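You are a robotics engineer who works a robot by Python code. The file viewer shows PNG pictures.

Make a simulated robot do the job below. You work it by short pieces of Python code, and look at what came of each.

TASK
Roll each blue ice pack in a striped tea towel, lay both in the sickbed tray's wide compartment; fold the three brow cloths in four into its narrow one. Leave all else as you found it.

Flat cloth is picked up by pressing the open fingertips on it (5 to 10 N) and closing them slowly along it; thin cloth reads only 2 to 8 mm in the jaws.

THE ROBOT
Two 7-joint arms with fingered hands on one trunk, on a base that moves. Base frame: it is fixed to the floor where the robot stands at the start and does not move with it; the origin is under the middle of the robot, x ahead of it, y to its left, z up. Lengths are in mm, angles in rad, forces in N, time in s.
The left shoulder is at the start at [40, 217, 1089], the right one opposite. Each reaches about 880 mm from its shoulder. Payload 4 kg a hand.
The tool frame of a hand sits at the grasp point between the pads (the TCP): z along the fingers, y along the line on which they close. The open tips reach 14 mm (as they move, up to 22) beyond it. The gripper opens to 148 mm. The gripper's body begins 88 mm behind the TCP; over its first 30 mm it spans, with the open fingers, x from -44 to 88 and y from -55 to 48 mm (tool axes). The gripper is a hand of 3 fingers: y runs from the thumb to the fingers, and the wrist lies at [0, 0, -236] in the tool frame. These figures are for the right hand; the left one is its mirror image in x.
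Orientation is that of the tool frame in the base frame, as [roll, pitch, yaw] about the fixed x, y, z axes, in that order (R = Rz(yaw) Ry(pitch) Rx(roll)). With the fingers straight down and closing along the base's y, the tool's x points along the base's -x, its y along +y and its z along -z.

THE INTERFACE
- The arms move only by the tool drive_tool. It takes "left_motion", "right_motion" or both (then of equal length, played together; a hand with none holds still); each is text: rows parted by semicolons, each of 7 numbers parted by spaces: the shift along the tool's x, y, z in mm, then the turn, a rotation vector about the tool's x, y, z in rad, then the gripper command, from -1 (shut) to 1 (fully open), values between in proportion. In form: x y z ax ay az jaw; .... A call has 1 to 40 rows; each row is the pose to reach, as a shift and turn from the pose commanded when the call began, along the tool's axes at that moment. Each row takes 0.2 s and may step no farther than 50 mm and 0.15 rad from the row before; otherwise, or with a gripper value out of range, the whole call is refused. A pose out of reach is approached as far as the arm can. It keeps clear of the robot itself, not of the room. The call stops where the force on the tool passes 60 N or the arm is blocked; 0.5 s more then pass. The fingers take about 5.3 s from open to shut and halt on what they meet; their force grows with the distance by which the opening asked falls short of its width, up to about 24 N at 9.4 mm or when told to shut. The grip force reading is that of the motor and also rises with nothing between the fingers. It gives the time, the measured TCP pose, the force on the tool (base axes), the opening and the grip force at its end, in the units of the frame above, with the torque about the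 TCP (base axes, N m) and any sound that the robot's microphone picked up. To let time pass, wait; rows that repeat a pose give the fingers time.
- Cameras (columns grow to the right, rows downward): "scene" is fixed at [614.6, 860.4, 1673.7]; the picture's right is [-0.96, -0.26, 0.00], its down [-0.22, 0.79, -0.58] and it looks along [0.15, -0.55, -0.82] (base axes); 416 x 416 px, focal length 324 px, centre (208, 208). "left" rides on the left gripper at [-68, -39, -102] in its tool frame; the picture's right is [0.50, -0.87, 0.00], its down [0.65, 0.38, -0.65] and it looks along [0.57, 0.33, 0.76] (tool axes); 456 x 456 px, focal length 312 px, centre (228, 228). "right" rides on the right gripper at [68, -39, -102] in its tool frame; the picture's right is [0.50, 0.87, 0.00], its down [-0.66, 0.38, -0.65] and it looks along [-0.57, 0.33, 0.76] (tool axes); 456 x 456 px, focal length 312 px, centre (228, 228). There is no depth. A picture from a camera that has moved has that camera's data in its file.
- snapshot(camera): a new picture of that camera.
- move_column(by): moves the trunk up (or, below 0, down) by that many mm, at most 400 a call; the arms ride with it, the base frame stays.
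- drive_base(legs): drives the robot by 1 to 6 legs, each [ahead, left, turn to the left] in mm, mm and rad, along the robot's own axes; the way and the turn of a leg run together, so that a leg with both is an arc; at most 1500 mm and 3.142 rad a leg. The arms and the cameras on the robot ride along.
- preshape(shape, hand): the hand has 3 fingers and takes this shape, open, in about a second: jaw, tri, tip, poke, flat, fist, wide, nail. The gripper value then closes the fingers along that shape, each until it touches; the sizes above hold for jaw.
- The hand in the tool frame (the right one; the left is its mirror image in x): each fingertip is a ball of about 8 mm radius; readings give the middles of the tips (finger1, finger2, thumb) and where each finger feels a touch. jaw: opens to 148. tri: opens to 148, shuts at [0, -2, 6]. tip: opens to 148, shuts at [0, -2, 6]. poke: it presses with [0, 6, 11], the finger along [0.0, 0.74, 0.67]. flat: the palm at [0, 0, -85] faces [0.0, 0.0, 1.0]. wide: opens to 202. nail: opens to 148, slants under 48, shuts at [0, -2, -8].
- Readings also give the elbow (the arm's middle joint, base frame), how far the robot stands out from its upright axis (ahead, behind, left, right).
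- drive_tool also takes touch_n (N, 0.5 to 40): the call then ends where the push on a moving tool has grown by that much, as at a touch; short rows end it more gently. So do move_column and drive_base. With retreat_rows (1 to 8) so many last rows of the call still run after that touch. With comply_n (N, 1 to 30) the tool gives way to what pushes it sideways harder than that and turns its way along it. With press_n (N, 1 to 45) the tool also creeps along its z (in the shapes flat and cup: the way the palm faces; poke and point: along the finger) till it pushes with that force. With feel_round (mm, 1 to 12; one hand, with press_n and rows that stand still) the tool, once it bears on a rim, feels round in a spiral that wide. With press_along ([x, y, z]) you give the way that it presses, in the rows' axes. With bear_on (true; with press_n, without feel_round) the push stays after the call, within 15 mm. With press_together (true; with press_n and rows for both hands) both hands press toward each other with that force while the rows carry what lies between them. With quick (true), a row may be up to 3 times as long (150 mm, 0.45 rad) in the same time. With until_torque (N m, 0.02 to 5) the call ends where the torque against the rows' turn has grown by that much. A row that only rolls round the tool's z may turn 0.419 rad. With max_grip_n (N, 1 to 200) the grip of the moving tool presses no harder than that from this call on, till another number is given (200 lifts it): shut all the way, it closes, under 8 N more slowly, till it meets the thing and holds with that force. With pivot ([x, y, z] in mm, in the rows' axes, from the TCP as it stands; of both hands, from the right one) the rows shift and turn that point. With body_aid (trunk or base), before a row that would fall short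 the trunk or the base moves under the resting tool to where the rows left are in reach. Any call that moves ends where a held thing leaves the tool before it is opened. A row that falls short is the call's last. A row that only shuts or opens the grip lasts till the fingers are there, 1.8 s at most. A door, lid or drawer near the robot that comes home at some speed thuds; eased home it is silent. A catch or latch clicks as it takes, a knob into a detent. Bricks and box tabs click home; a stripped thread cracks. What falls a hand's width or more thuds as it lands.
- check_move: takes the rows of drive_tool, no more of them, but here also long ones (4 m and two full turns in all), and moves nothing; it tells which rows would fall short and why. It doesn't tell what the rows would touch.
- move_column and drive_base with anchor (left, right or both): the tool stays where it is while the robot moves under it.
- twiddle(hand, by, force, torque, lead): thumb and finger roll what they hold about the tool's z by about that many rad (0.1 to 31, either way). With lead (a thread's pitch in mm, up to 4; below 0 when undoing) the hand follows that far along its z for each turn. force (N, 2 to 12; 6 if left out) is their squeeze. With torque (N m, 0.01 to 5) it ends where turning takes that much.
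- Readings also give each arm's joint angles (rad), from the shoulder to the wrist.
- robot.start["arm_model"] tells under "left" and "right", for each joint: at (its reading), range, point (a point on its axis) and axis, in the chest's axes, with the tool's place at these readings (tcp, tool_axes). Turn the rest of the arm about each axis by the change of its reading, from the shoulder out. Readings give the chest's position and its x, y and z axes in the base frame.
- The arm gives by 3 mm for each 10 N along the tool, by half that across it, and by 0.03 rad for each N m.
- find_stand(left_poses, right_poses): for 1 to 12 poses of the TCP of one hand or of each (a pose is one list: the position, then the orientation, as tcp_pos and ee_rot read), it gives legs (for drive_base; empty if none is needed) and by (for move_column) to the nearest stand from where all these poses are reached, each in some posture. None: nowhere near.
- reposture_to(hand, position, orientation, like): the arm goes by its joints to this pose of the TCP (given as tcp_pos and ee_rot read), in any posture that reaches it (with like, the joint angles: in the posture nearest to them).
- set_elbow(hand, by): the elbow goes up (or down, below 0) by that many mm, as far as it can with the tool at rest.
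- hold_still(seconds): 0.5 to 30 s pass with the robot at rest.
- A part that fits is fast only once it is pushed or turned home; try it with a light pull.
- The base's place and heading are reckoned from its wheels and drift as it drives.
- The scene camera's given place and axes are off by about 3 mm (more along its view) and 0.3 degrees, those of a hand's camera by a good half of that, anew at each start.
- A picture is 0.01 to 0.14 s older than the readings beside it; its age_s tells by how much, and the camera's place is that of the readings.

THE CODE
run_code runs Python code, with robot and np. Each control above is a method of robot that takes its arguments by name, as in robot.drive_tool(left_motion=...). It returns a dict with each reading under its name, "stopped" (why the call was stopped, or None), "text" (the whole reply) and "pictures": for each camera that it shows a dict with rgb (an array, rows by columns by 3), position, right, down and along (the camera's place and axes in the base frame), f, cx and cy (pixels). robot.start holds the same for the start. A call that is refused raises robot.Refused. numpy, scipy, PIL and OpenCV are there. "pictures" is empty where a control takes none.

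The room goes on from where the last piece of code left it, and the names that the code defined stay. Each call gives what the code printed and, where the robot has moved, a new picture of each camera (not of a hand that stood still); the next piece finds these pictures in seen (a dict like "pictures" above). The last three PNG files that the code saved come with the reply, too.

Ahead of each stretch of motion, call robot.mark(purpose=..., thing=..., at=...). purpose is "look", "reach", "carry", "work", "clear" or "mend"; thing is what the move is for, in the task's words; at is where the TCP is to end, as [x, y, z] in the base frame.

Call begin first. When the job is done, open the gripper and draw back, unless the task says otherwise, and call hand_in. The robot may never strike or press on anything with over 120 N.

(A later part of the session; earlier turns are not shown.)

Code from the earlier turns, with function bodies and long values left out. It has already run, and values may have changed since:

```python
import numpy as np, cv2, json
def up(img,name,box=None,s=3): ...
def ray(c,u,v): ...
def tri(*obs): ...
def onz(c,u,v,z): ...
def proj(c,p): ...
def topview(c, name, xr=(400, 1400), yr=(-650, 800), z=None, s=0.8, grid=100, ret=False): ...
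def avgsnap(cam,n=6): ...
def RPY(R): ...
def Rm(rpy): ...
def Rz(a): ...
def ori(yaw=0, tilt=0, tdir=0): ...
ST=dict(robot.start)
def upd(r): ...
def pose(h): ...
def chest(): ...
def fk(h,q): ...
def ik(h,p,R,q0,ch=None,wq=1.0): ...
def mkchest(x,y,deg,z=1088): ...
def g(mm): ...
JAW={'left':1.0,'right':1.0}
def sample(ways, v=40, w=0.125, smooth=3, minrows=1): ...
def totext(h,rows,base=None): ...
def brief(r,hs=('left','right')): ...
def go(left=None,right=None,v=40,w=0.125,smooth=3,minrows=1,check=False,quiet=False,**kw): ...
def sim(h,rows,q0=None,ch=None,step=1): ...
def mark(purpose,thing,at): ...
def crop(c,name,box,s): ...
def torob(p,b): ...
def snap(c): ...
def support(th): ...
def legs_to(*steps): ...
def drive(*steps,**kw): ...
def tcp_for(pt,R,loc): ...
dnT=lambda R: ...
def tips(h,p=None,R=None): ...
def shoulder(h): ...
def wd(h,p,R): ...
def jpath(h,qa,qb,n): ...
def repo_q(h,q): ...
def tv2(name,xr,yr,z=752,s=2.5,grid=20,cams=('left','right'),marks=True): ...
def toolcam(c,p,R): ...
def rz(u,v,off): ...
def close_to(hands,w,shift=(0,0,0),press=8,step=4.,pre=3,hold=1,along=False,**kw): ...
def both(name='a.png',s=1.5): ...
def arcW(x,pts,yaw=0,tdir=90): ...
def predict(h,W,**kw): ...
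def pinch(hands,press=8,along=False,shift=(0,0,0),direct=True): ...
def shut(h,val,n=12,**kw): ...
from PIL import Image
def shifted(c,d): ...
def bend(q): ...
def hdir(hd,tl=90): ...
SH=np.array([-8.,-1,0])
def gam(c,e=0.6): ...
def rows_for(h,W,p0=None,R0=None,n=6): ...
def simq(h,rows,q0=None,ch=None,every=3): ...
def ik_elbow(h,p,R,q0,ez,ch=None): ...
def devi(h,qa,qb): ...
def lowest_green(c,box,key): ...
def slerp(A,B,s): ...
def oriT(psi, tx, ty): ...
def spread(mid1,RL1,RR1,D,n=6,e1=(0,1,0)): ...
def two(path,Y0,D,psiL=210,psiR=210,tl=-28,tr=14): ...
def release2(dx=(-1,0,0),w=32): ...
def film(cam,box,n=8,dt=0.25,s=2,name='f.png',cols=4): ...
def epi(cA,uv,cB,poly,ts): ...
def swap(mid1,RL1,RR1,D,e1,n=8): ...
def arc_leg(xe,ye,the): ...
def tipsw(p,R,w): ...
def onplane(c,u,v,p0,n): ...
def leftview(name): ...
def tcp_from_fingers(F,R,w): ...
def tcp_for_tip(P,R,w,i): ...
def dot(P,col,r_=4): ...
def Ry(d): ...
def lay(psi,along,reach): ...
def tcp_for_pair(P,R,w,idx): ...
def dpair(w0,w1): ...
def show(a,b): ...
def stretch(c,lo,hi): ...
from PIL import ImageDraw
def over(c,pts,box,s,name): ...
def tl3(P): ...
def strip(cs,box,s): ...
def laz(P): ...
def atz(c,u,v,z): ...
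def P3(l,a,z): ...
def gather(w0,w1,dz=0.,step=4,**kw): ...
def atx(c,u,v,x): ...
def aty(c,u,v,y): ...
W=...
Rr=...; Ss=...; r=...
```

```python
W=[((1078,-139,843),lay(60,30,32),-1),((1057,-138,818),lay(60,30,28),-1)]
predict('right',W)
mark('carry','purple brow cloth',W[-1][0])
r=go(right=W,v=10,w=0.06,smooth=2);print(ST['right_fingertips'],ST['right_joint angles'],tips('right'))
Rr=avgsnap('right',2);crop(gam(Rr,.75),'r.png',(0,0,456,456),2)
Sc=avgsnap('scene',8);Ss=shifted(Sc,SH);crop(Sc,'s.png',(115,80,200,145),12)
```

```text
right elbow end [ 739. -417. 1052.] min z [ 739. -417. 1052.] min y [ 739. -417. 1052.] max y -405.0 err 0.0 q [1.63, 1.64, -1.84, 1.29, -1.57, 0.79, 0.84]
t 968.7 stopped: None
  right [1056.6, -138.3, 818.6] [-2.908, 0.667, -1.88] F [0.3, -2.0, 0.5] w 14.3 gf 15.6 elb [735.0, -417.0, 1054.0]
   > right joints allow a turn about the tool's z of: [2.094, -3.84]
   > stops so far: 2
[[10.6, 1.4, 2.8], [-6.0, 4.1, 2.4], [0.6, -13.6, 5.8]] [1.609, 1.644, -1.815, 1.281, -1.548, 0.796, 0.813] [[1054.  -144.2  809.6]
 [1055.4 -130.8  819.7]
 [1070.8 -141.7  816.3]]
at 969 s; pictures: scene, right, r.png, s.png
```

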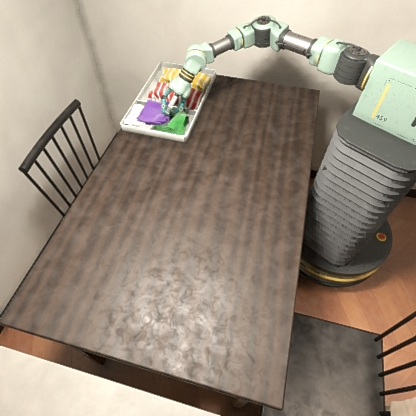

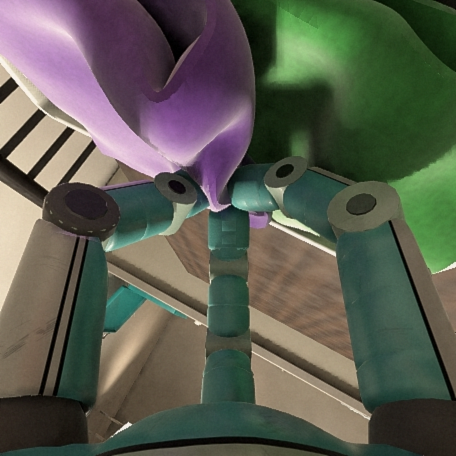

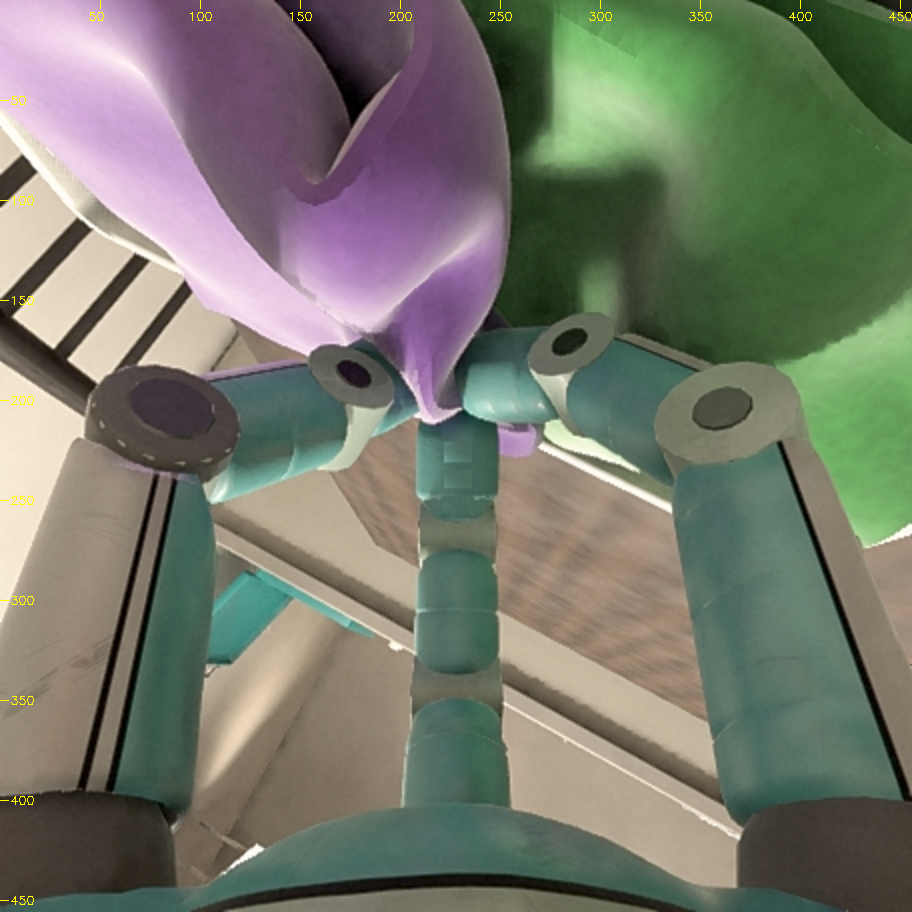

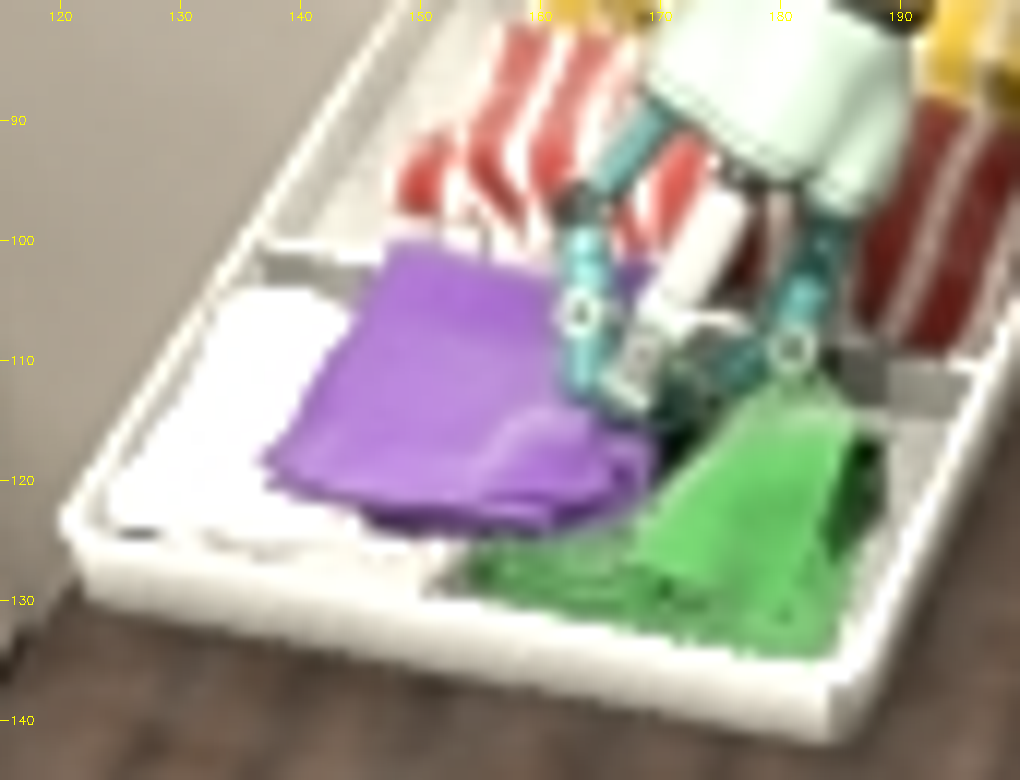

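```python
p,R=pose('right')
mark('clear','purple brow cloth',p+[-45,-15,90])
rows=[(p+[0,0,1],R,g(22)),(p+[0,0,2],R,g(34)),(p+[-1,0,3],R,g(36))]
r=upd(robot.drive_tool(right_motion=totext('right',rows)));JAW['right']=g(36);brief(r,['right']);print(tips('right'))
r=go(right=[(p+[-16,-3,13],R,g(38)),(p+[-30,-8,40],lay(60,28,24),g(40)),(p+[-45,-15,90],lay(60,22,18),g(46))],v=[7,12,20],smooth=2)
Rr=avgsnap('right',3);crop(gam(Rr,.8),'r.png',(0,0,456,456),2.2)
Sc=avgsnap('scene',8);Ss=shifted(Sc,SH);crop(Sc,'s.png',(115,80,200,145),12)
```

```text
t 970.0 stopped: None
  right [1056.2, -138.3, 821.5] [-2.909, 0.667, -1.881] F [0.3, -1.6, 0.1] w 36.5 gf 0.1 elb [735.0, -418.0, 1054.0]
   > right joints allow a turn about the tool's z of: [2.094, -3.84]
   > stops so far: 2
[[1042.2 -146.   801.2]
 [1052.2 -112.7  828.1]
 [1082.1 -145.9  821.4]]
t 973.0 stopped: None
  right [1011.9, -153.2, 908.3] [-3.04, 0.485, -2.011] F [0.1, -1.2, -0.1] w 46.9 gf 0.0 elb [733.0, -422.0, 1065.0]
   > right joints allow a turn about the tool's z of: [2.094, -3.84]
   > stops so far: 2
at 973 s; pictures: scene, right, r.png, s.png
```

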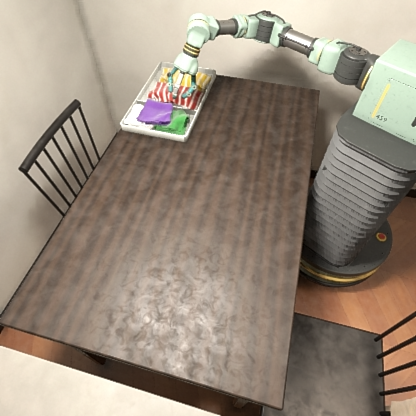

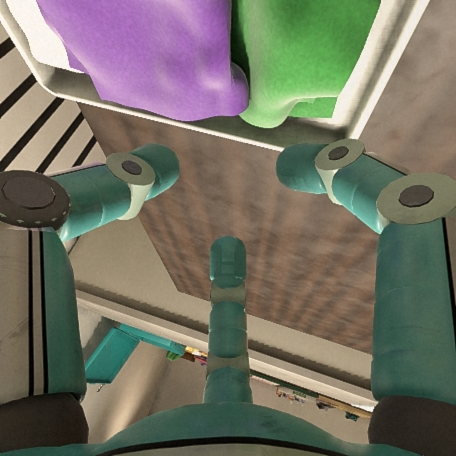

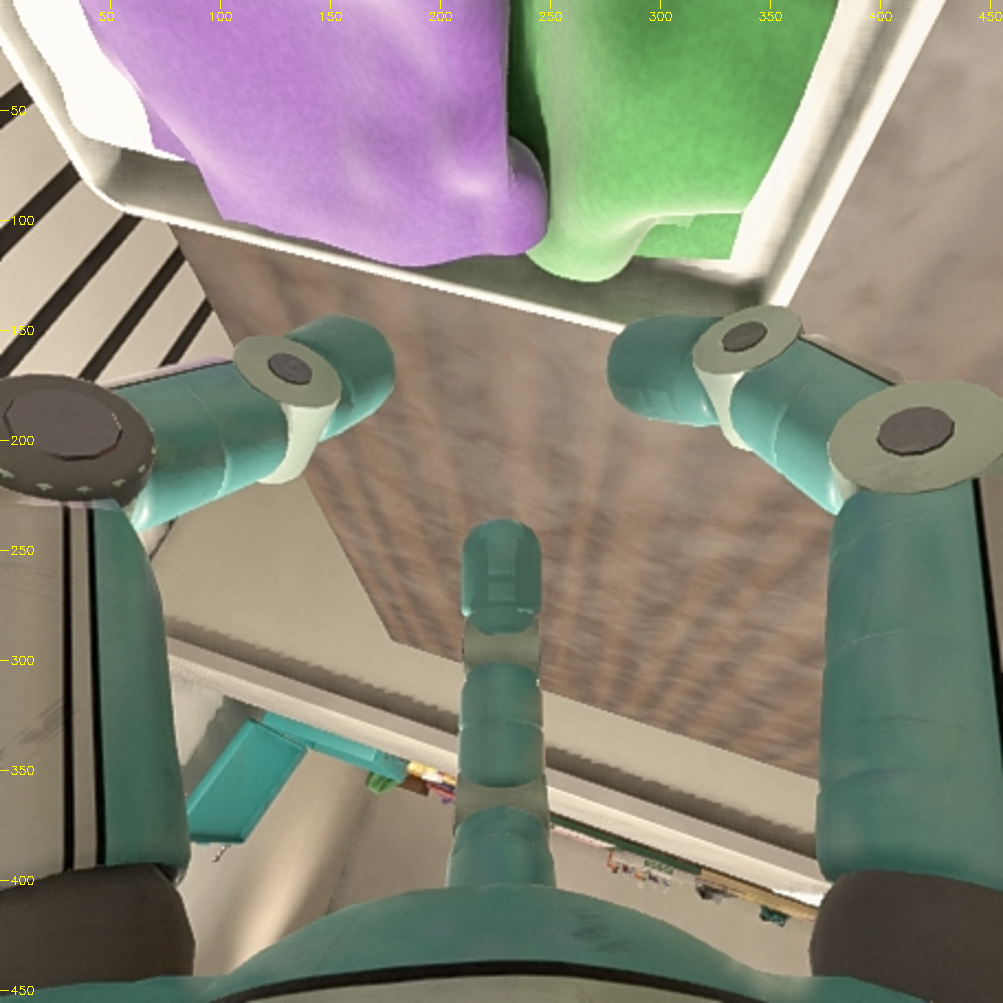

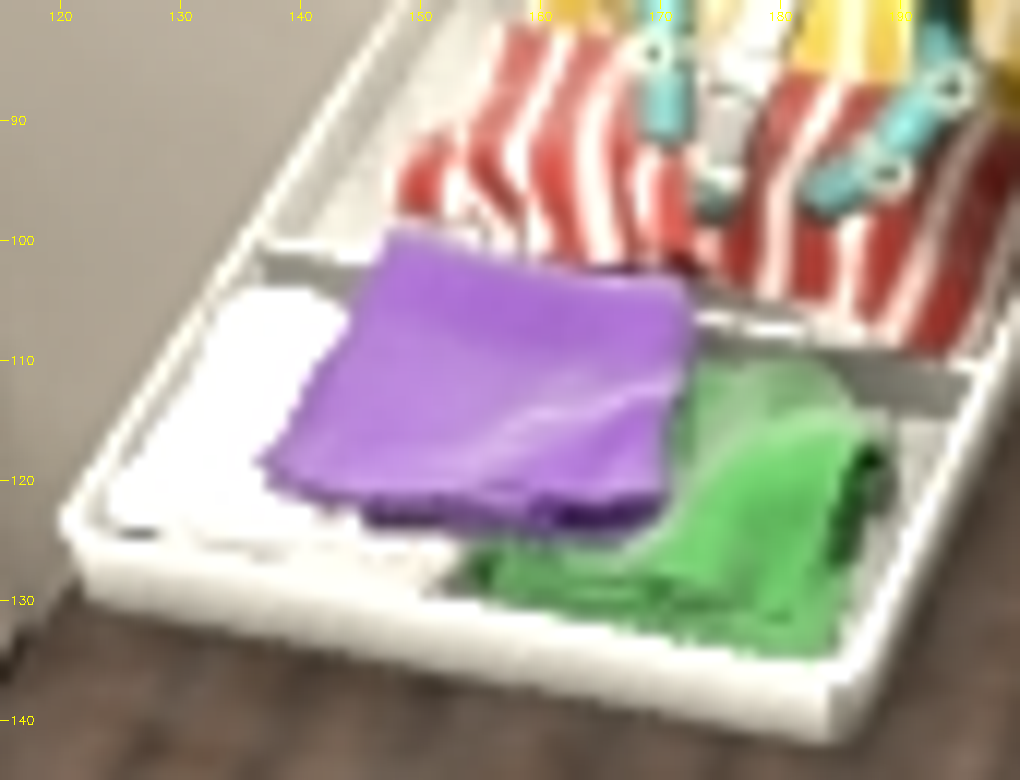

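```python
Sc=avgsnap('scene',16);Ss=shifted(Sc,SH);Rr=avgsnap('right',6)
crop(gam(Rr,.8),'r.png',(20,0,380,150),3.2)
crop(gam(Sc,.9),'s.png',(130,92,195,140),17)
for a,b in (((70,67),(137.3,120.3)),((70,67),(136.7,118.3)),((101,99),(136.7,118.3)),((101,99),(141,121.5)),((246,112),(170,123)),((185,120),(155,120.5))):
    print(a,b,tri((Rr,*a),(Ss,*b)))
for z in (790,800,810): print(z,[onz(Ss,*uv,z).round() for uv in ((147.5,99),(172,103),(170.5,122),(137,118.5))],'|',[onz(Rr,*uv,z).round() for uv in ((42,0),(231,0),(230,60),(101,99))])
print('rim check',onz(Rr,57,95,785).round(),onz(Rr,280,149,785).round(),onz(Rr,420,0,785).round())
```

```text
(70, 67) (137.3, 120.3) (array([1179.2,  -99.3,  785.7]), [6.5, 6.5])
(70, 67) (136.7, 118.3) (array([1179.3, -102.1,  790.4]), [2.9, 2.9])
(101, 99) (136.7, 118.3) (array([1162.6,  -83.2,  801.7]), [5.2, 5.2])
(101, 99) (141, 121.5) (array([1153.3,  -83.2,  796.5]), [5.1, 5.1])
(246, 112) (170, 123) (array([1032.2, -102.5,  796.2]), [1.6, 1.6])
(185, 120) (155, 120.5) (array([1084.2,  -87.4,  805.9]), [4.4, 4.4])
790 [array([1180., -232.,  790.]), array([1068., -234.,  790.]), array([1034., -115.,  790.]), array([1174.,  -99.,  790.])] | [array([1180., -150.,  790.]), array([1048., -170.,  790.]), array([1048., -135.,  790.]), array([1167.,  -74.,  790.])]
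800 [array([1174., -219.,  800.]), array([1063., -221.,  800.]), array([1029., -104.,  800.]), array([1168.,  -88.,  800.])] | [array([1169., -156.,  800.]), array([1045., -175.,  800.]), array([1045., -142.,  800.]), array([1157.,  -84.,  800.])]
810 [array([1167., -207.,  810.]), array([1057., -209.,  810.]), array([1024.,  -93.,  810.]), array([1162.,  -77.,  810.])] | [array([1158., -163.,  810.]), array([1041., -181.,  810.]), array([1042., -150.,  810.]), array([1147.,  -95.,  810.])]
rim check [1222.  -60.  785.] [1005.  -60.  785.] [ 955. -182.  785.]
at 973 s; pictures: r.png, s.png
```

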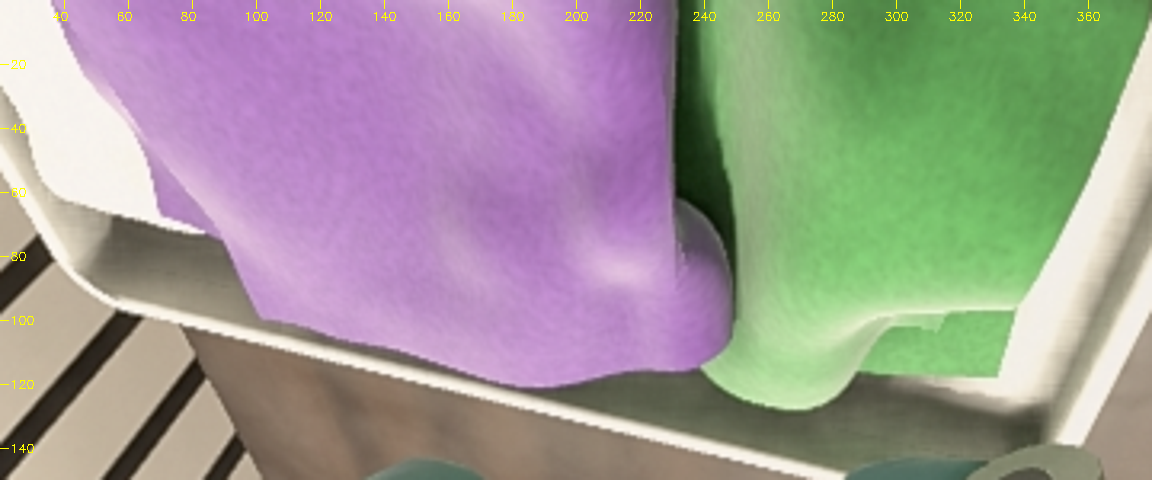

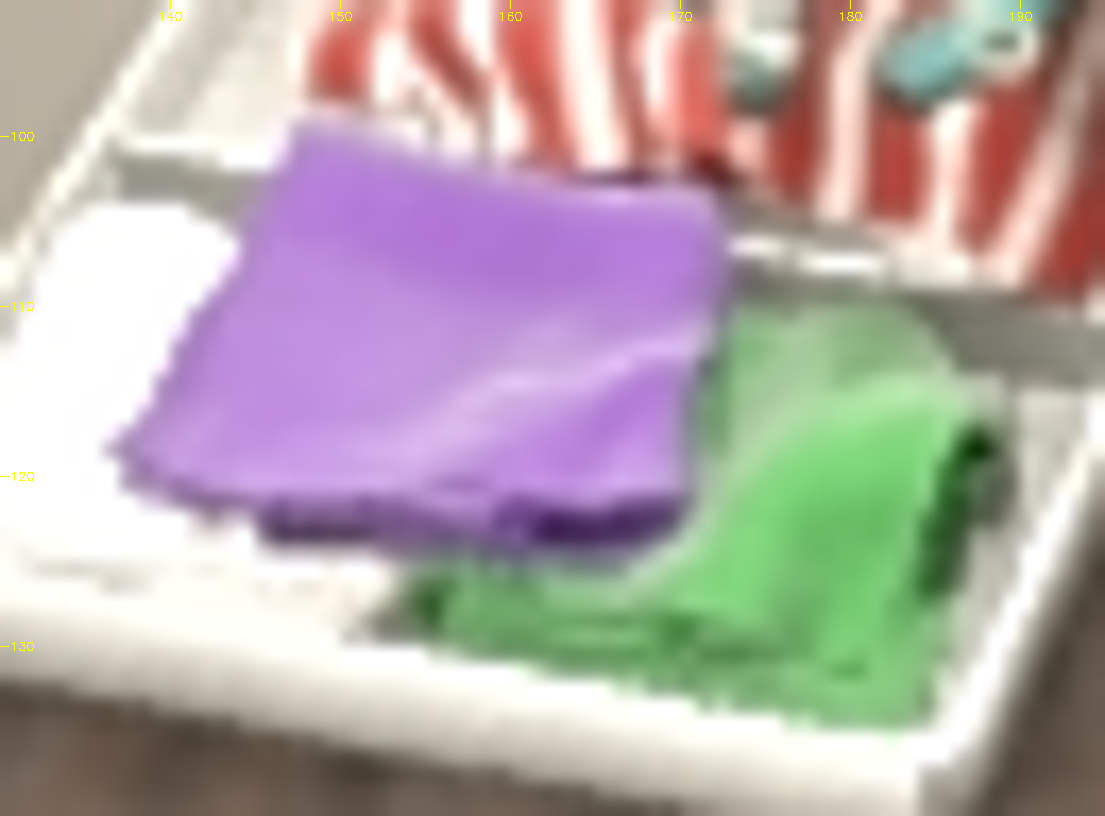

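```python
W=[((965,-185,958),ori(35,32,40),g(70)),((900,-225,1005),ori(5,38,26),g(100))]
predict('right',W)
r=go(right=W,v=28,check=True)
if 'every row is in reach' in r['text']:
    mark('clear','sickbed tray',W[-1][0])
    r=go(right=W,v=28,smooth=3)
    Rr=avgsnap('right',6);crop(gam(Rr,.9),'r.png',(40,0,456,240),2.8)
    Sc=avgsnap('scene',12);Ss=shifted(Sc,SH);crop(Sc,'s.png',(112,55,222,147),10)
```

```text
right elbow end [ 672. -511. 1054.] min z [ 673. -510. 1054.] min y [ 672. -511. 1054.] max y -427.0 err 0.0 q [1.73, 1.95, -1.18, 2.09, -2.43, 1.92, 2.02]
10 rows: every row is in reach
right fingertips at the last pose, as now bent (base frame): [[878.0, -209.0, 988.0], [922.0, -208.0, 1019.0], [908.0, -253.0, 993.0]]
t 975.6 stopped: None
  right [899.4, -225.1, 1004.6] [2.869, 0.613, -3.138] F [-0.1, -1.2, -0.2] w 98.3 gf 0.1 elb [670.0, -508.0, 1045.0]
   > right joints allow a turn about the tool's z of: [1.396, -5.411]
   > stops so far: 2
at 976 s; pictures: scene, right, r.png, s.png
```

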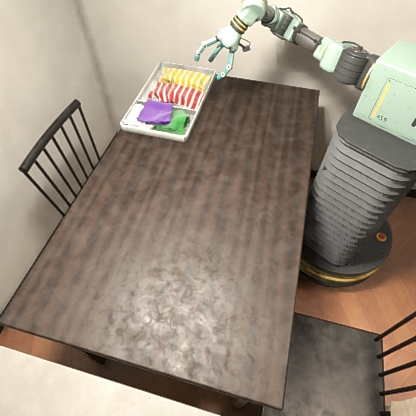

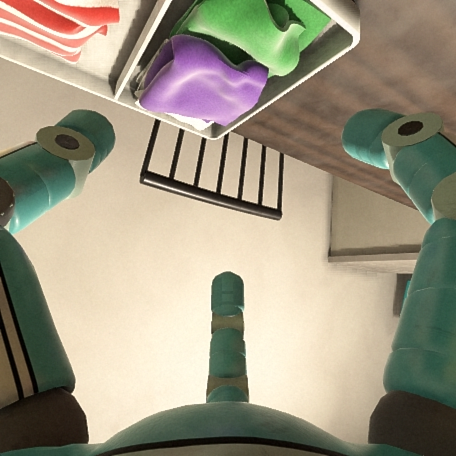

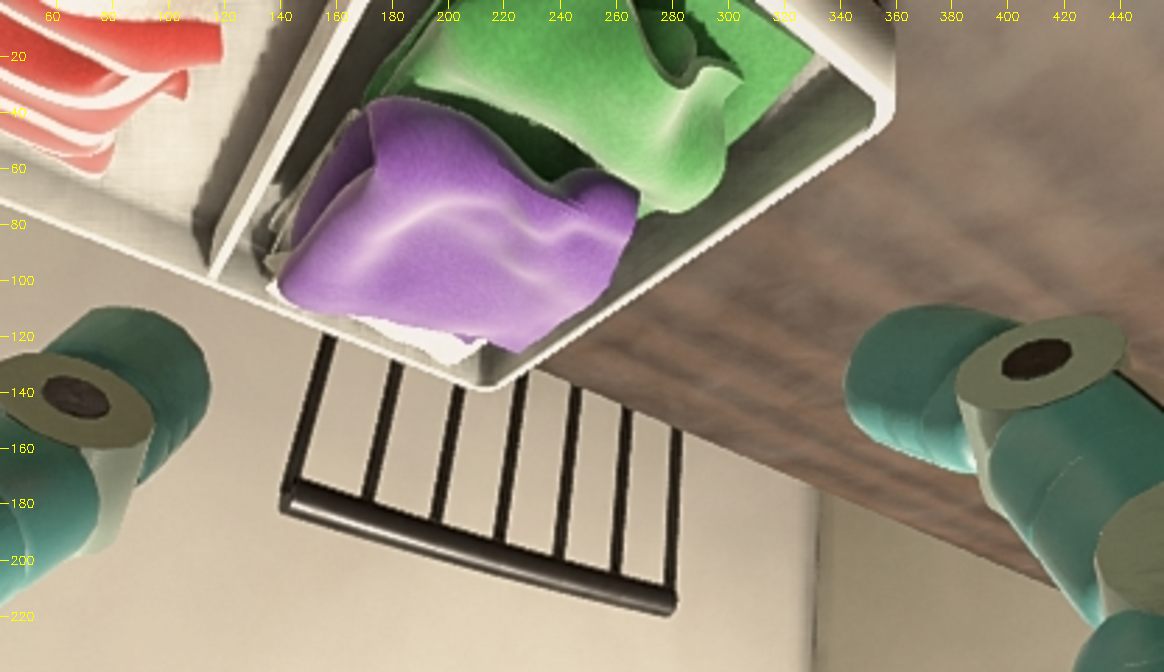

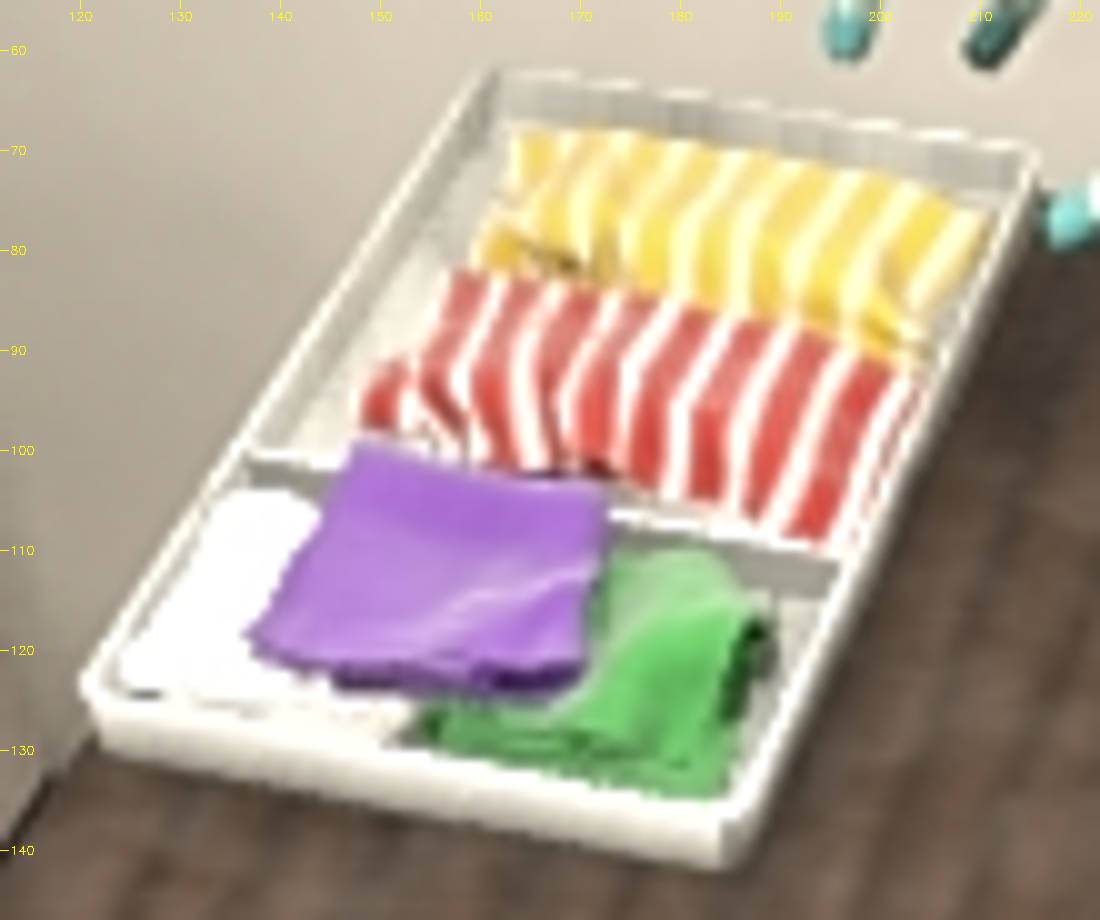

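```python
Rr=avgsnap('right',10)
im=Image.fromarray(gam(Rr,.85)['rgb']).crop((120,0,370,145)).resize((1250,725),Image.BICUBIC).rotate(180);im.save('r.png')
for nm,a,b in (('purple closed crest',(174,62),(171.5,103.5)),('purple closed far',(139,103),(147.5,99.5)),('purple open far',(225,126),(139,120)),('purple open crest',(268,69),(169.5,123)),('green arch top',(286,31),(186,117)),('green corner',(305,28),(182,129)),('green low corner',(331,17),(184,135)),('green lobe',(283,76),(168,126.5))):
    print(nm,tri((Rr,*a),(Ss,*b)))
```

```text
purple closed crest (array([1060.1, -204.1,  814.9]), [4.1, 4.1])
purple closed far (array([1168.7, -207.5,  809.6]), [2.4, 2.4])
purple open far (array([1158.4,  -84.3,  798.7]), [0.9, 0.9])
purple open crest (array([1035.4, -107.6,  791. ]), [0.5, 0.5])
green arch top (array([ 973. , -139.5,  809. ]), [0.6, 0.6])
green corner (array([ 983. , -105.1,  774.5]), [1.6, 1.6])
green low corner (array([968.5, -85.8, 761.7]), [0.8, 0.8])
green lobe (array([1034.3,  -86.5,  790.2]), [0.1, 0.1])
at 976 s; pictures: r.png
```

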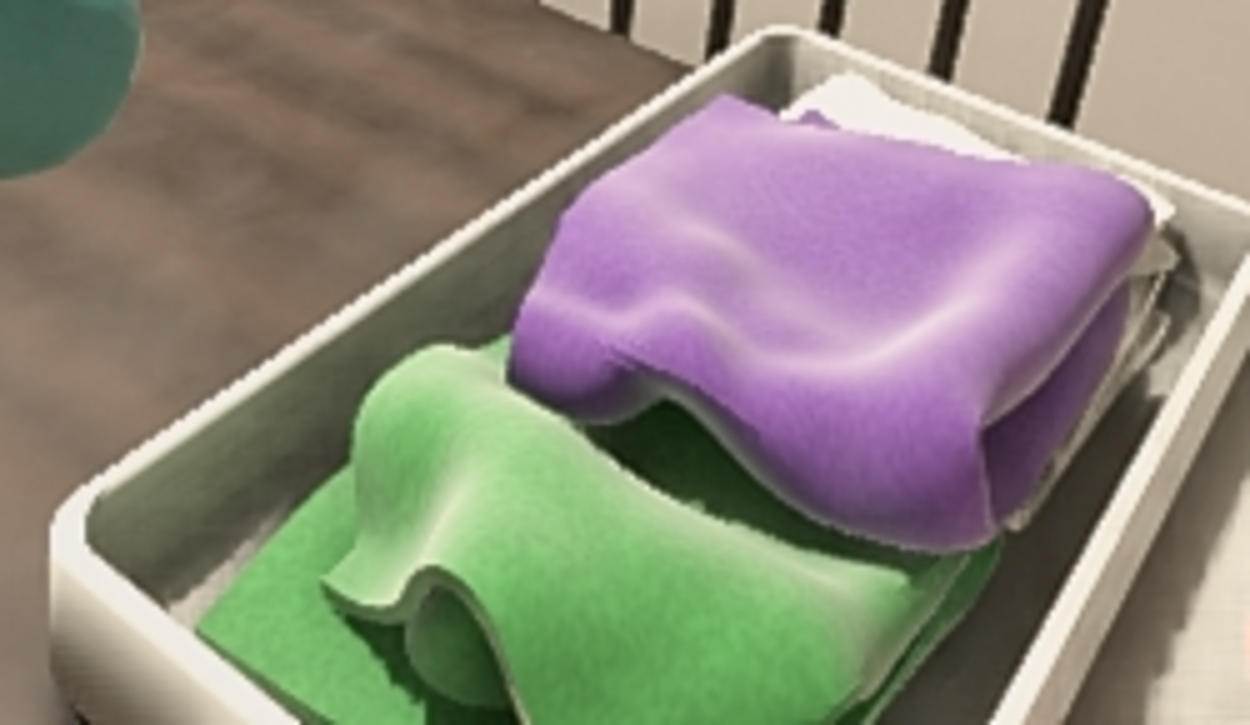

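```python
W=[((945,-160,885),ori(5,36,18),g(96))]
predict('right',W);print(tipsw(np.array(W[0][0],float),W[0][1],96))
mark('mend','green brow cloth',W[0][0])
r=go(right=W,v=24,smooth=3)
Rg=avgsnap('right',6)
def upright(c,name,box=(0,0,456,230),s=2.8,gm=.8):
    crop(gam(c,gm),name,box,s)
upright(Rg,'r.png')
Image.fromarray(gam(Rg,.8)['rgb']).crop((60,0,420,200)).resize((1260,700),Image.BICUBIC).rotate(180).save('u.png')
```

```text
right elbow end [ 712. -462. 1047.] min z [ 681. -500. 1043.] min y [ 676. -506. 1044.] max y -462.0 err 0.0 q [1.76, 1.78, -1.66, 1.99, -2.57, 1.59, 2.36]
[[ 905.  -132.8  856.1]
 [ 984.5 -130.   911.6]
 [ 955.5 -214.   872.7]]
t 977.7 stopped: None
  right [945.4, -160.2, 885.4] [2.981, 0.609, -3.1] F [0.0, -1.8, -0.2] w 94.6 gf 0.1 elb [708.0, -463.0, 1049.0]
   > right joints allow a turn about the tool's z of: [0.698, -5.585]
   > stops so far: 2
at 978 s; pictures: scene, right, r.png, u.png
```

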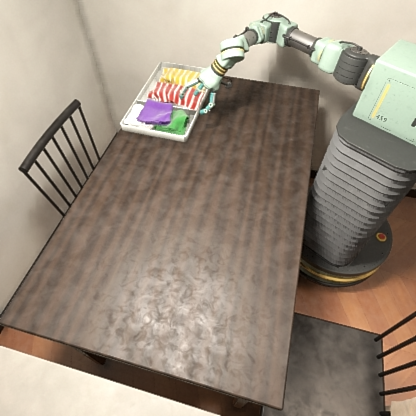

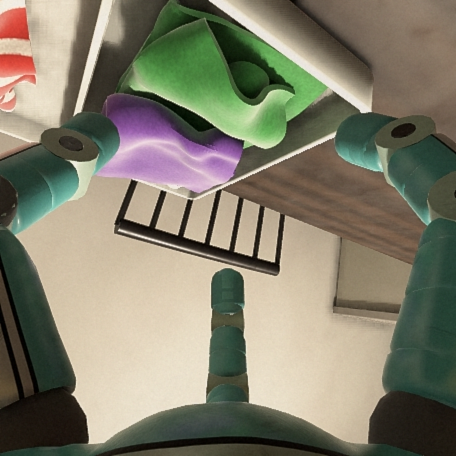

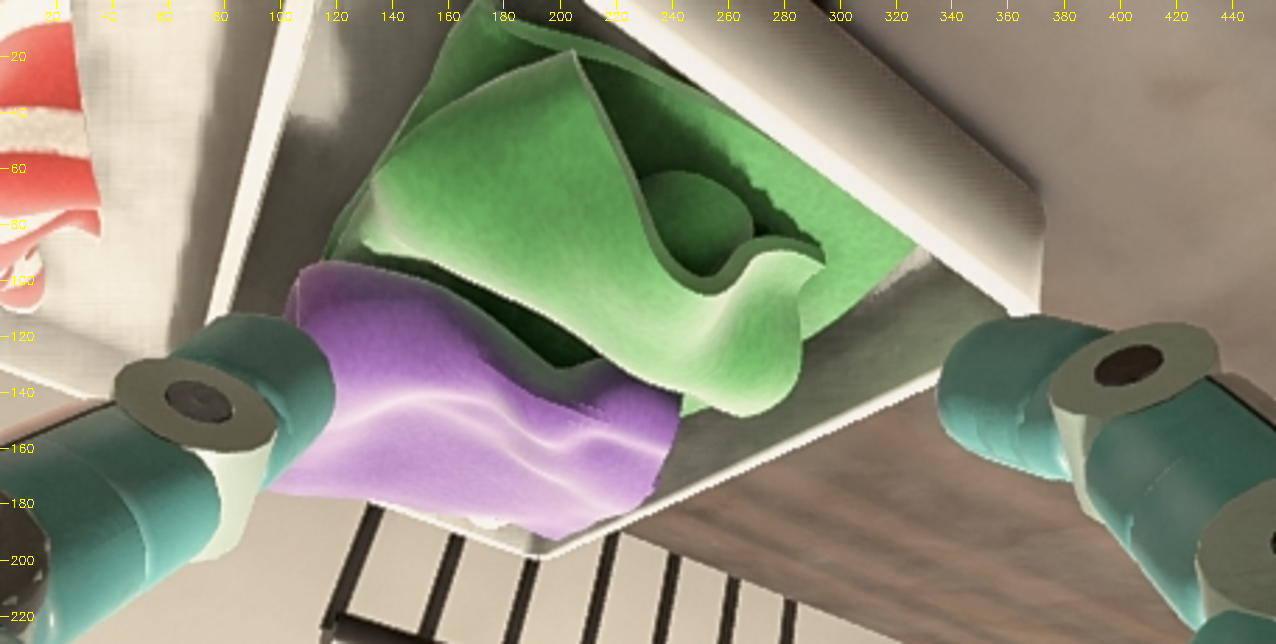

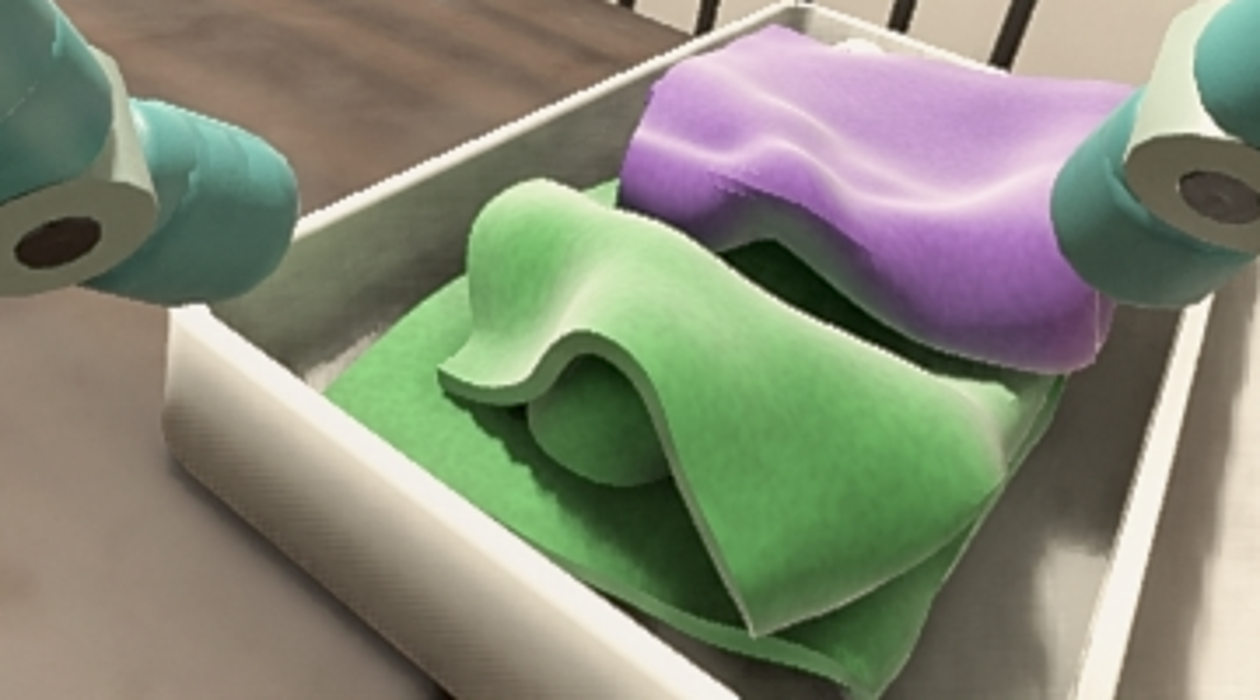

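```python
Rg=avgsnap('right',24)
def up2(c,box,s,name,lo=10,hi=150):
    a=Image.fromarray(stretch(c,lo,hi)['rgb']).crop(box).resize((int((box[2]-box[0])*s),int((box[3]-box[1])*s)),Image.BICUBIC).rotate(180);dr=ImageDraw.Draw(a)
    for u in range((box[0]//10+1)*10,box[2],10): x=(box[2]-u)*s;dr.line([x,0,x,8],fill=(255,255,0));dr.text((x+2,9),str(u),fill=(255,255,0))
    for v in range((box[1]//10+1)*10,box[3],10): y=(box[3]-v)*s;dr.line([0,y,8,y],fill=(255,255,0));dr.text((10,y-5),str(v),fill=(255,255,0))
    a.save(name)
up2(Rg,(165,0,310,125),8,'u.png',5,110)
up2(Rr,(235,0,345,90),9,'v.png',5,150)
Sc=avgsnap('scene',24);Ss=shifted(Sc,SH);crop(stretch(Sc,20,220),'s.png',(148,105,195,140),22)
for nm,a,b in (('arch top',(253,102),(285,29)),('top corner',(294,93),(305,28)),('low corner',(328,87),(331,17)),('bulge left',(268,80),(288,16)),('lobe',(267,148),(280,76))):
    print(nm,tri((Rg,*a),(Rr,*b)))
print('closed top corner',[onz(Rg,205,18,z).round() for z in (768,775,782)],'bottom closed',onz(Rg,172,2,765).round(),'bulge foot',onz(Rg,243,61,765).round(),onz(Rg,243,61,770).round())
```

```text
arch top (array([ 971. , -142.5,  809. ]), [0.7, 0.7])
top corner (array([991.8, -98.3, 765.2]), [0.2, 0.2])
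low corner (array([ 955. , -102.4,  784.2]), [0.1, 0.1])
bulge left (array([ 986.5, -126.1,  773.4]), [0.4, 0.4])
lobe (array([1049.4,  -76.6,  777.4]), [1.8, 1.8])
closed top corner [array([ 979., -179.,  768.]), array([ 973., -181.,  775.]), array([ 967., -183.,  782.])] bottom closed [ 986. -198.  765.] bulge foot [ 993. -143.  765.] [ 988. -146.  770.]
at 978 s; pictures: u.png, v.png, s.png
```

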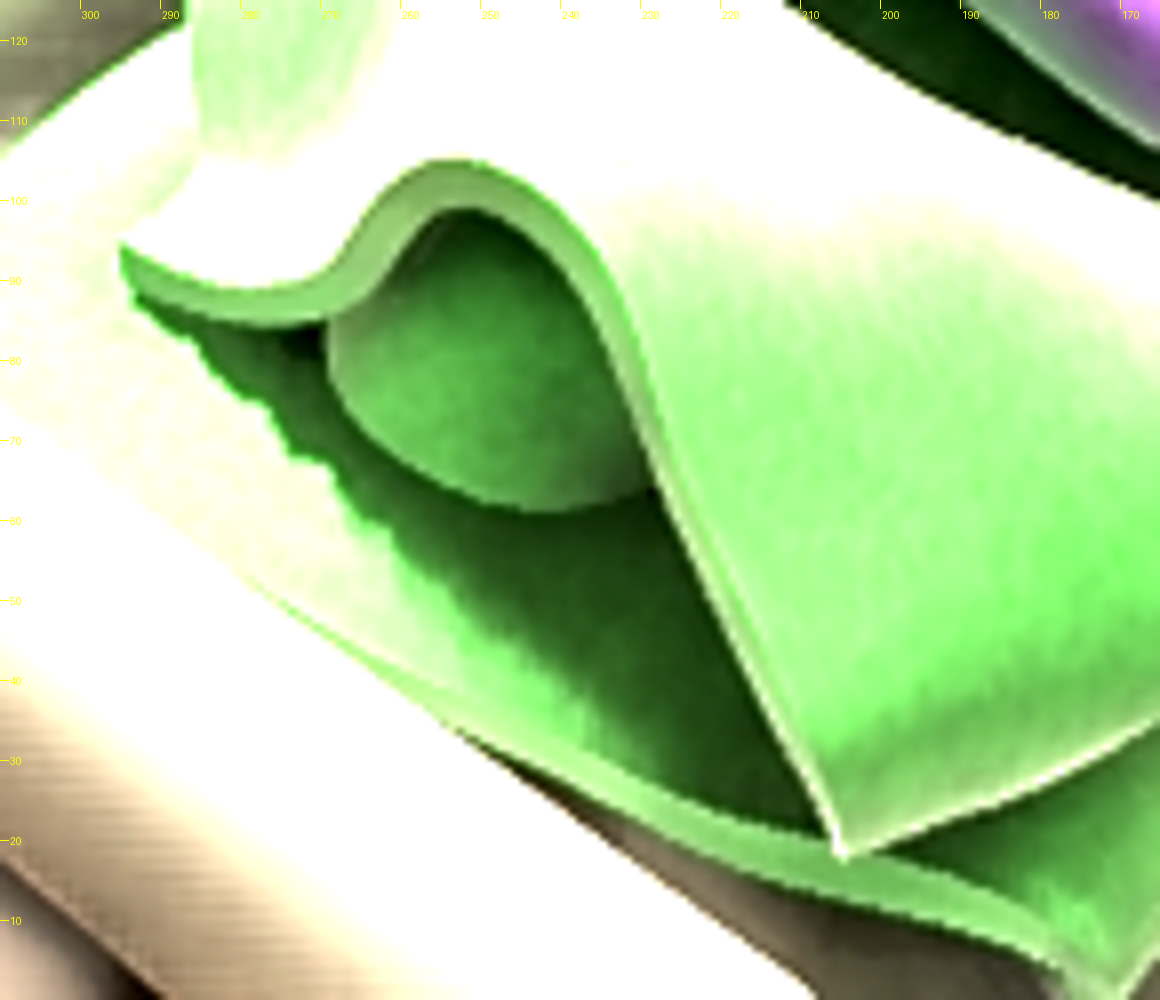

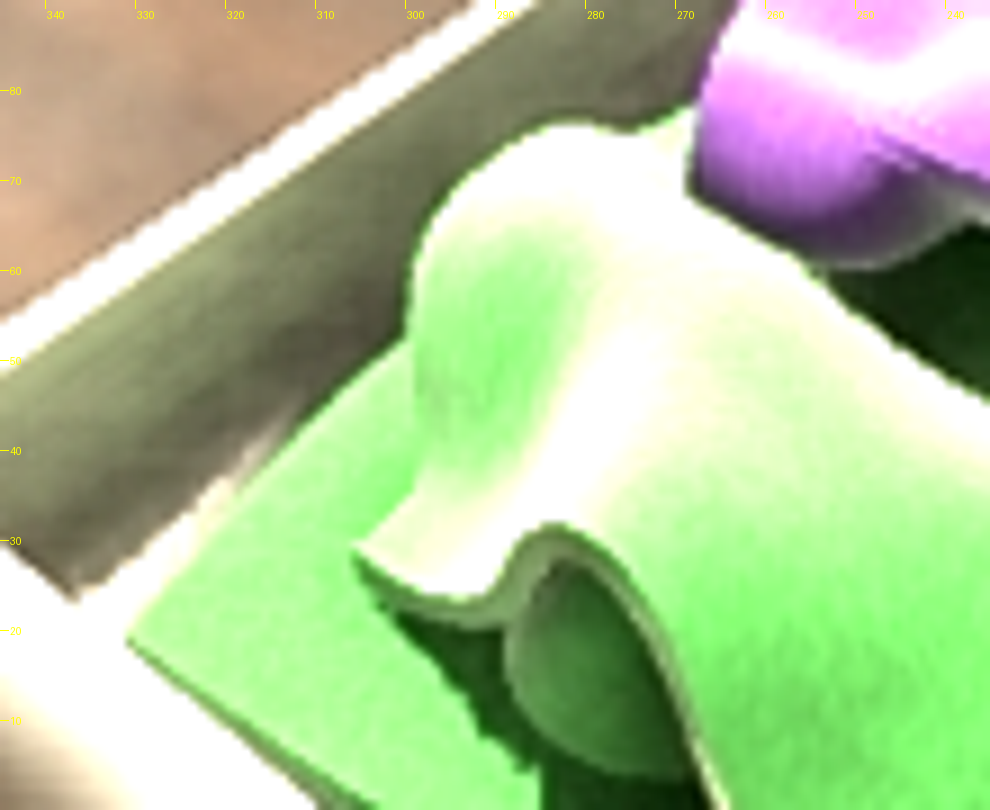

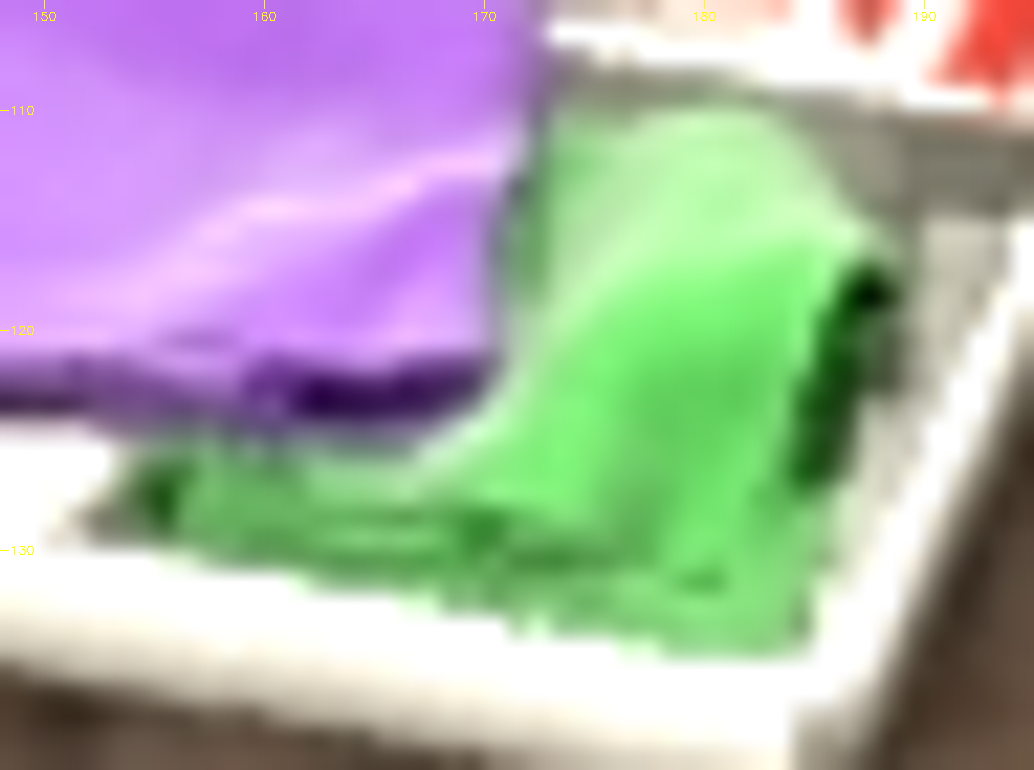

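```python
import cv2
from scipy import ndimage as ndi
def avgf(cam,n):
    ps=[robot.snapshot(camera=cam)['pictures'][cam] for _ in range(n)]
    c=dict(ps[-1]);c['f32']=np.mean([q['rgb'].astype(np.float32) for q in ps],0);c['rgb']=c['f32'].round().astype(np.uint8);return c
Rg=avgf('right',30)
def projm(c,P):
    d=P-np.array(c['position']);z=d@np.array(c['along']);return c['cx']+c['f']*(d@np.array(c['right']))/z,c['cy']+c['f']*(d@np.array(c['down']))/z
def hp(c):
    a=c.get('f32',c['rgb'].astype(np.float32))[...,1];a=np.log(a+8);return np.clip(cv2.GaussianBlur(a,(0,0),.7)-cv2.GaussianBlur(a,(0,0),2.5),-.02,.02)
def sweep(cs,xs,ys,zs,win=5):
    X,Y=np.meshgrid(xs,ys,indexing='ij');H=[hp(c) for c in cs];S=[]
    for z in zs:
        P=np.stack([X,Y,np.full_like(X,z)],-1);I=[]
        for c,h in zip(cs,H):
            u,v=projm(c,P);I.append(cv2.remap(h,(u-.5).astype(np.float32),(v-.5).astype(np.float32),cv2.INTER_LINEAR,borderValue=0))
        G_=lambda a:cv2.GaussianBlur(a,(0,0),win)
        S.append(G_(I[0]*I[1])/np.sqrt(G_(I[0]**2)*G_(I[1]**2)+1e-12))
    S=np.array(S);return zs[S.argmax(0)],S.max(0)
xs=np.arange(960,1100,1.);ys=np.arange(-215,-70,1.);zs=np.arange(755,822,1.)
Z,Q_=sweep([Rg,Rr],xs,ys,zs,4)
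print('     '+' '.join('%4d'%y for y in ys[::-10]))
for i in range(len(xs)-1,-1,-10): print('%4d '%xs[i]+' '.join('%4d'%z if q>.45 else '   .' for z,q in zip(Z[i,::-10],Q_[i,::-10])))
```

```text
-71  -81  -91 -101 -111 -121 -131 -141 -151 -161 -171 -181 -191 -201 -211
1099  791  772  763  807  807  804  802  800  800  801  804  807  810  778  771
1089  791  796  765  808  806  806  803  802  801  801  806  808  814  755  775
1079  790  793  759  810  808  808  806  805  803  802  803  808  782  756  762
1069  791  794  803  807  802  809  810  808  805  804  806  811  785  787  755
1059  791  779  801  802  805  805  810  809  807  806  807  811  786  795  792
1049  790  784  782  805  804  805  807  809  787  786  785  784  783  784    .
1039  790  788  784  788  795  797  799  792  791  790  787  785  786  786    .
1029  790  789  788  791  795  797  797  796  794  791  790  790  790  789    .
1019  791  786  791  793  796  798  799  799  797  796  796  811  810  791    .
1009  763  766  793  795  789  790  803  803  802  801  800  798  796  794  811
 999  766  769  774  768  776  794  802  806  805  803  801  797  793    .    .
 989  755  760  766  760  761  764  769  807  807  803  798  793    .    .    .
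 979  766  764  770  783  769  767  802  807  808  796  796    .    .    .    .
 969  757  774  774  783    .    .    .  821  803    .    .    .    .    .    .
at 978 s; pictures: none, as the robot has not moved
```

```python
def sweep_ray(cA,cB,box,ts,win=3):
    U,V=np.meshgrid(np.arange(box[0],box[2])+.5,np.arange(box[1],box[3])+.5)
    Dn=np.array(cA['along'])+(U[...,None]-cA['cx'])/cA['f']*np.array(cA['right'])+(V[...,None]-cA['cy'])/cA['f']*np.array(cA['down'])
    A_=hp(cA)[box[1]:box[3],box[0]:box[2]];HB=hp(cB);S=[];G_=lambda a:cv2.GaussianBlur(a,(0,0),win)
    for t in ts:
        u,v=projm(cB,np.array(cA['position'])+t*Dn);B_=cv2.remap(HB,(u-.5).astype(np.float32),(v-.5).astype(np.float32),cv2.INTER_LINEAR,borderValue=0)
        S.append(G_(A_*B_)/np.sqrt(G_(A_**2)*G_(B_**2)+1e-12))
    S=np.array(S);T=ts[S.argmax(0)];return np.array(cA['position'])+T[...,None]*Dn,S.max(0)
box=(180,20,320,150);P3d,Qd=sweep_ray(Rg,Rr,box,np.arange(140,280,.7),3)
for v in (95,90,85,80,75,70,65,60,55):
    print(v,' '.join('(%d,%d,%d)%s'%(*P3d[v-box[1],u-box[0]],'' if Qd[v-box[1],u-box[0]]>.5 else '?') for u in (272,266,260,254,248,242,236)))
print('top edge');
for uv in ((290,91),(280,87),(270,88),(263,96),(255,102),(245,100),(237,91),(230,72),(222,52),(212,30)):
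    print(uv,P3d[uv[1]-box[1],uv[0]-box[0]].round(),Qd[uv[1]-box[1],uv[0]-box[0]].round(2))
a=np.log(Rg['f32'][...,1]+4);a=a-cv2.GaussianBlur(a,(0,0),6)*.85;a=np.clip((a-np.percentile(a[40:110,215:290],2))/(np.percentile(a[40:110,215:290],98)-np.percentile(a[40:110,215:290],2)),0,1)
Image.fromarray((a*255).astype(np.uint8)).crop((195,10,305,115)).resize((1100,1050),Image.BICUBIC).rotate(180).save('u.png')
```

```text
95 (984,-121,784) (984,-126,787) (979,-133,794) (975,-140,800) (969,-147,807) (1040,-114,748)? (1047,-116,746)
90 (984,-121,780) (986,-125,781) (985,-130,785) (953,-153,817)? (968,-148,805) (974,-149,802) (977,-151,802)?
85 (987,-120,773) (990,-123,774) (989,-129,778) (970,-144,798) (969,-148,801) (972,-150,801) (976,-152,799)
80 (987,-121,771) (988,-125,772) (987,-131,776) (972,-143,793) (967,-150,800) (966,-154,803) (975,-154,798)
75 (986,-122,768) (986,-127,771) (987,-131,773) (982,-138,780) (942,-164,822) (944,-166,821)? (975,-154,794)
70 (986,-123,764) (985,-128,768) (985,-133,770) (987,-136,772) (1045,-110,716)? (946,-166,817)? (945,-169,819)?
65 (984,-125,763) (985,-129,764) (985,-134,768) (985,-138,770) (987,-141,771) (1017,-131,744) (1006,-141,758)?
60 (983,-126,759) (988,-128,757) (985,-134,764) (985,-139,767) (988,-142,767) (988,-146,769)? (980,-153,780)?
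55 (988,-124,751) (985,-130,757)? (983,-136,762)? (995,-134,752) (1013,-129,737) (989,-146,764) (983,-153,773)?
top edge
(290, 91) [ 991. -103.  767.] 0.84
(280, 87) [ 987. -115.  773.] 0.4
(270, 88) [ 987. -122.  778.] 0.69
(263, 96) [ 981. -131.  792.] 0.67
(255, 102) [ 975. -139.  805.] 0.54
(245, 100) [ 976. -145.  806.] 0.35
(237, 91) [ 977. -151.  803.] 0.39
(230, 72) [ 975. -159.  796.] 0.77
(222, 52) [1055. -134.  707.] 0.51
(212, 30) [ 948. -184.  806.] 0.0
at 978 s; pictures: u.png
```

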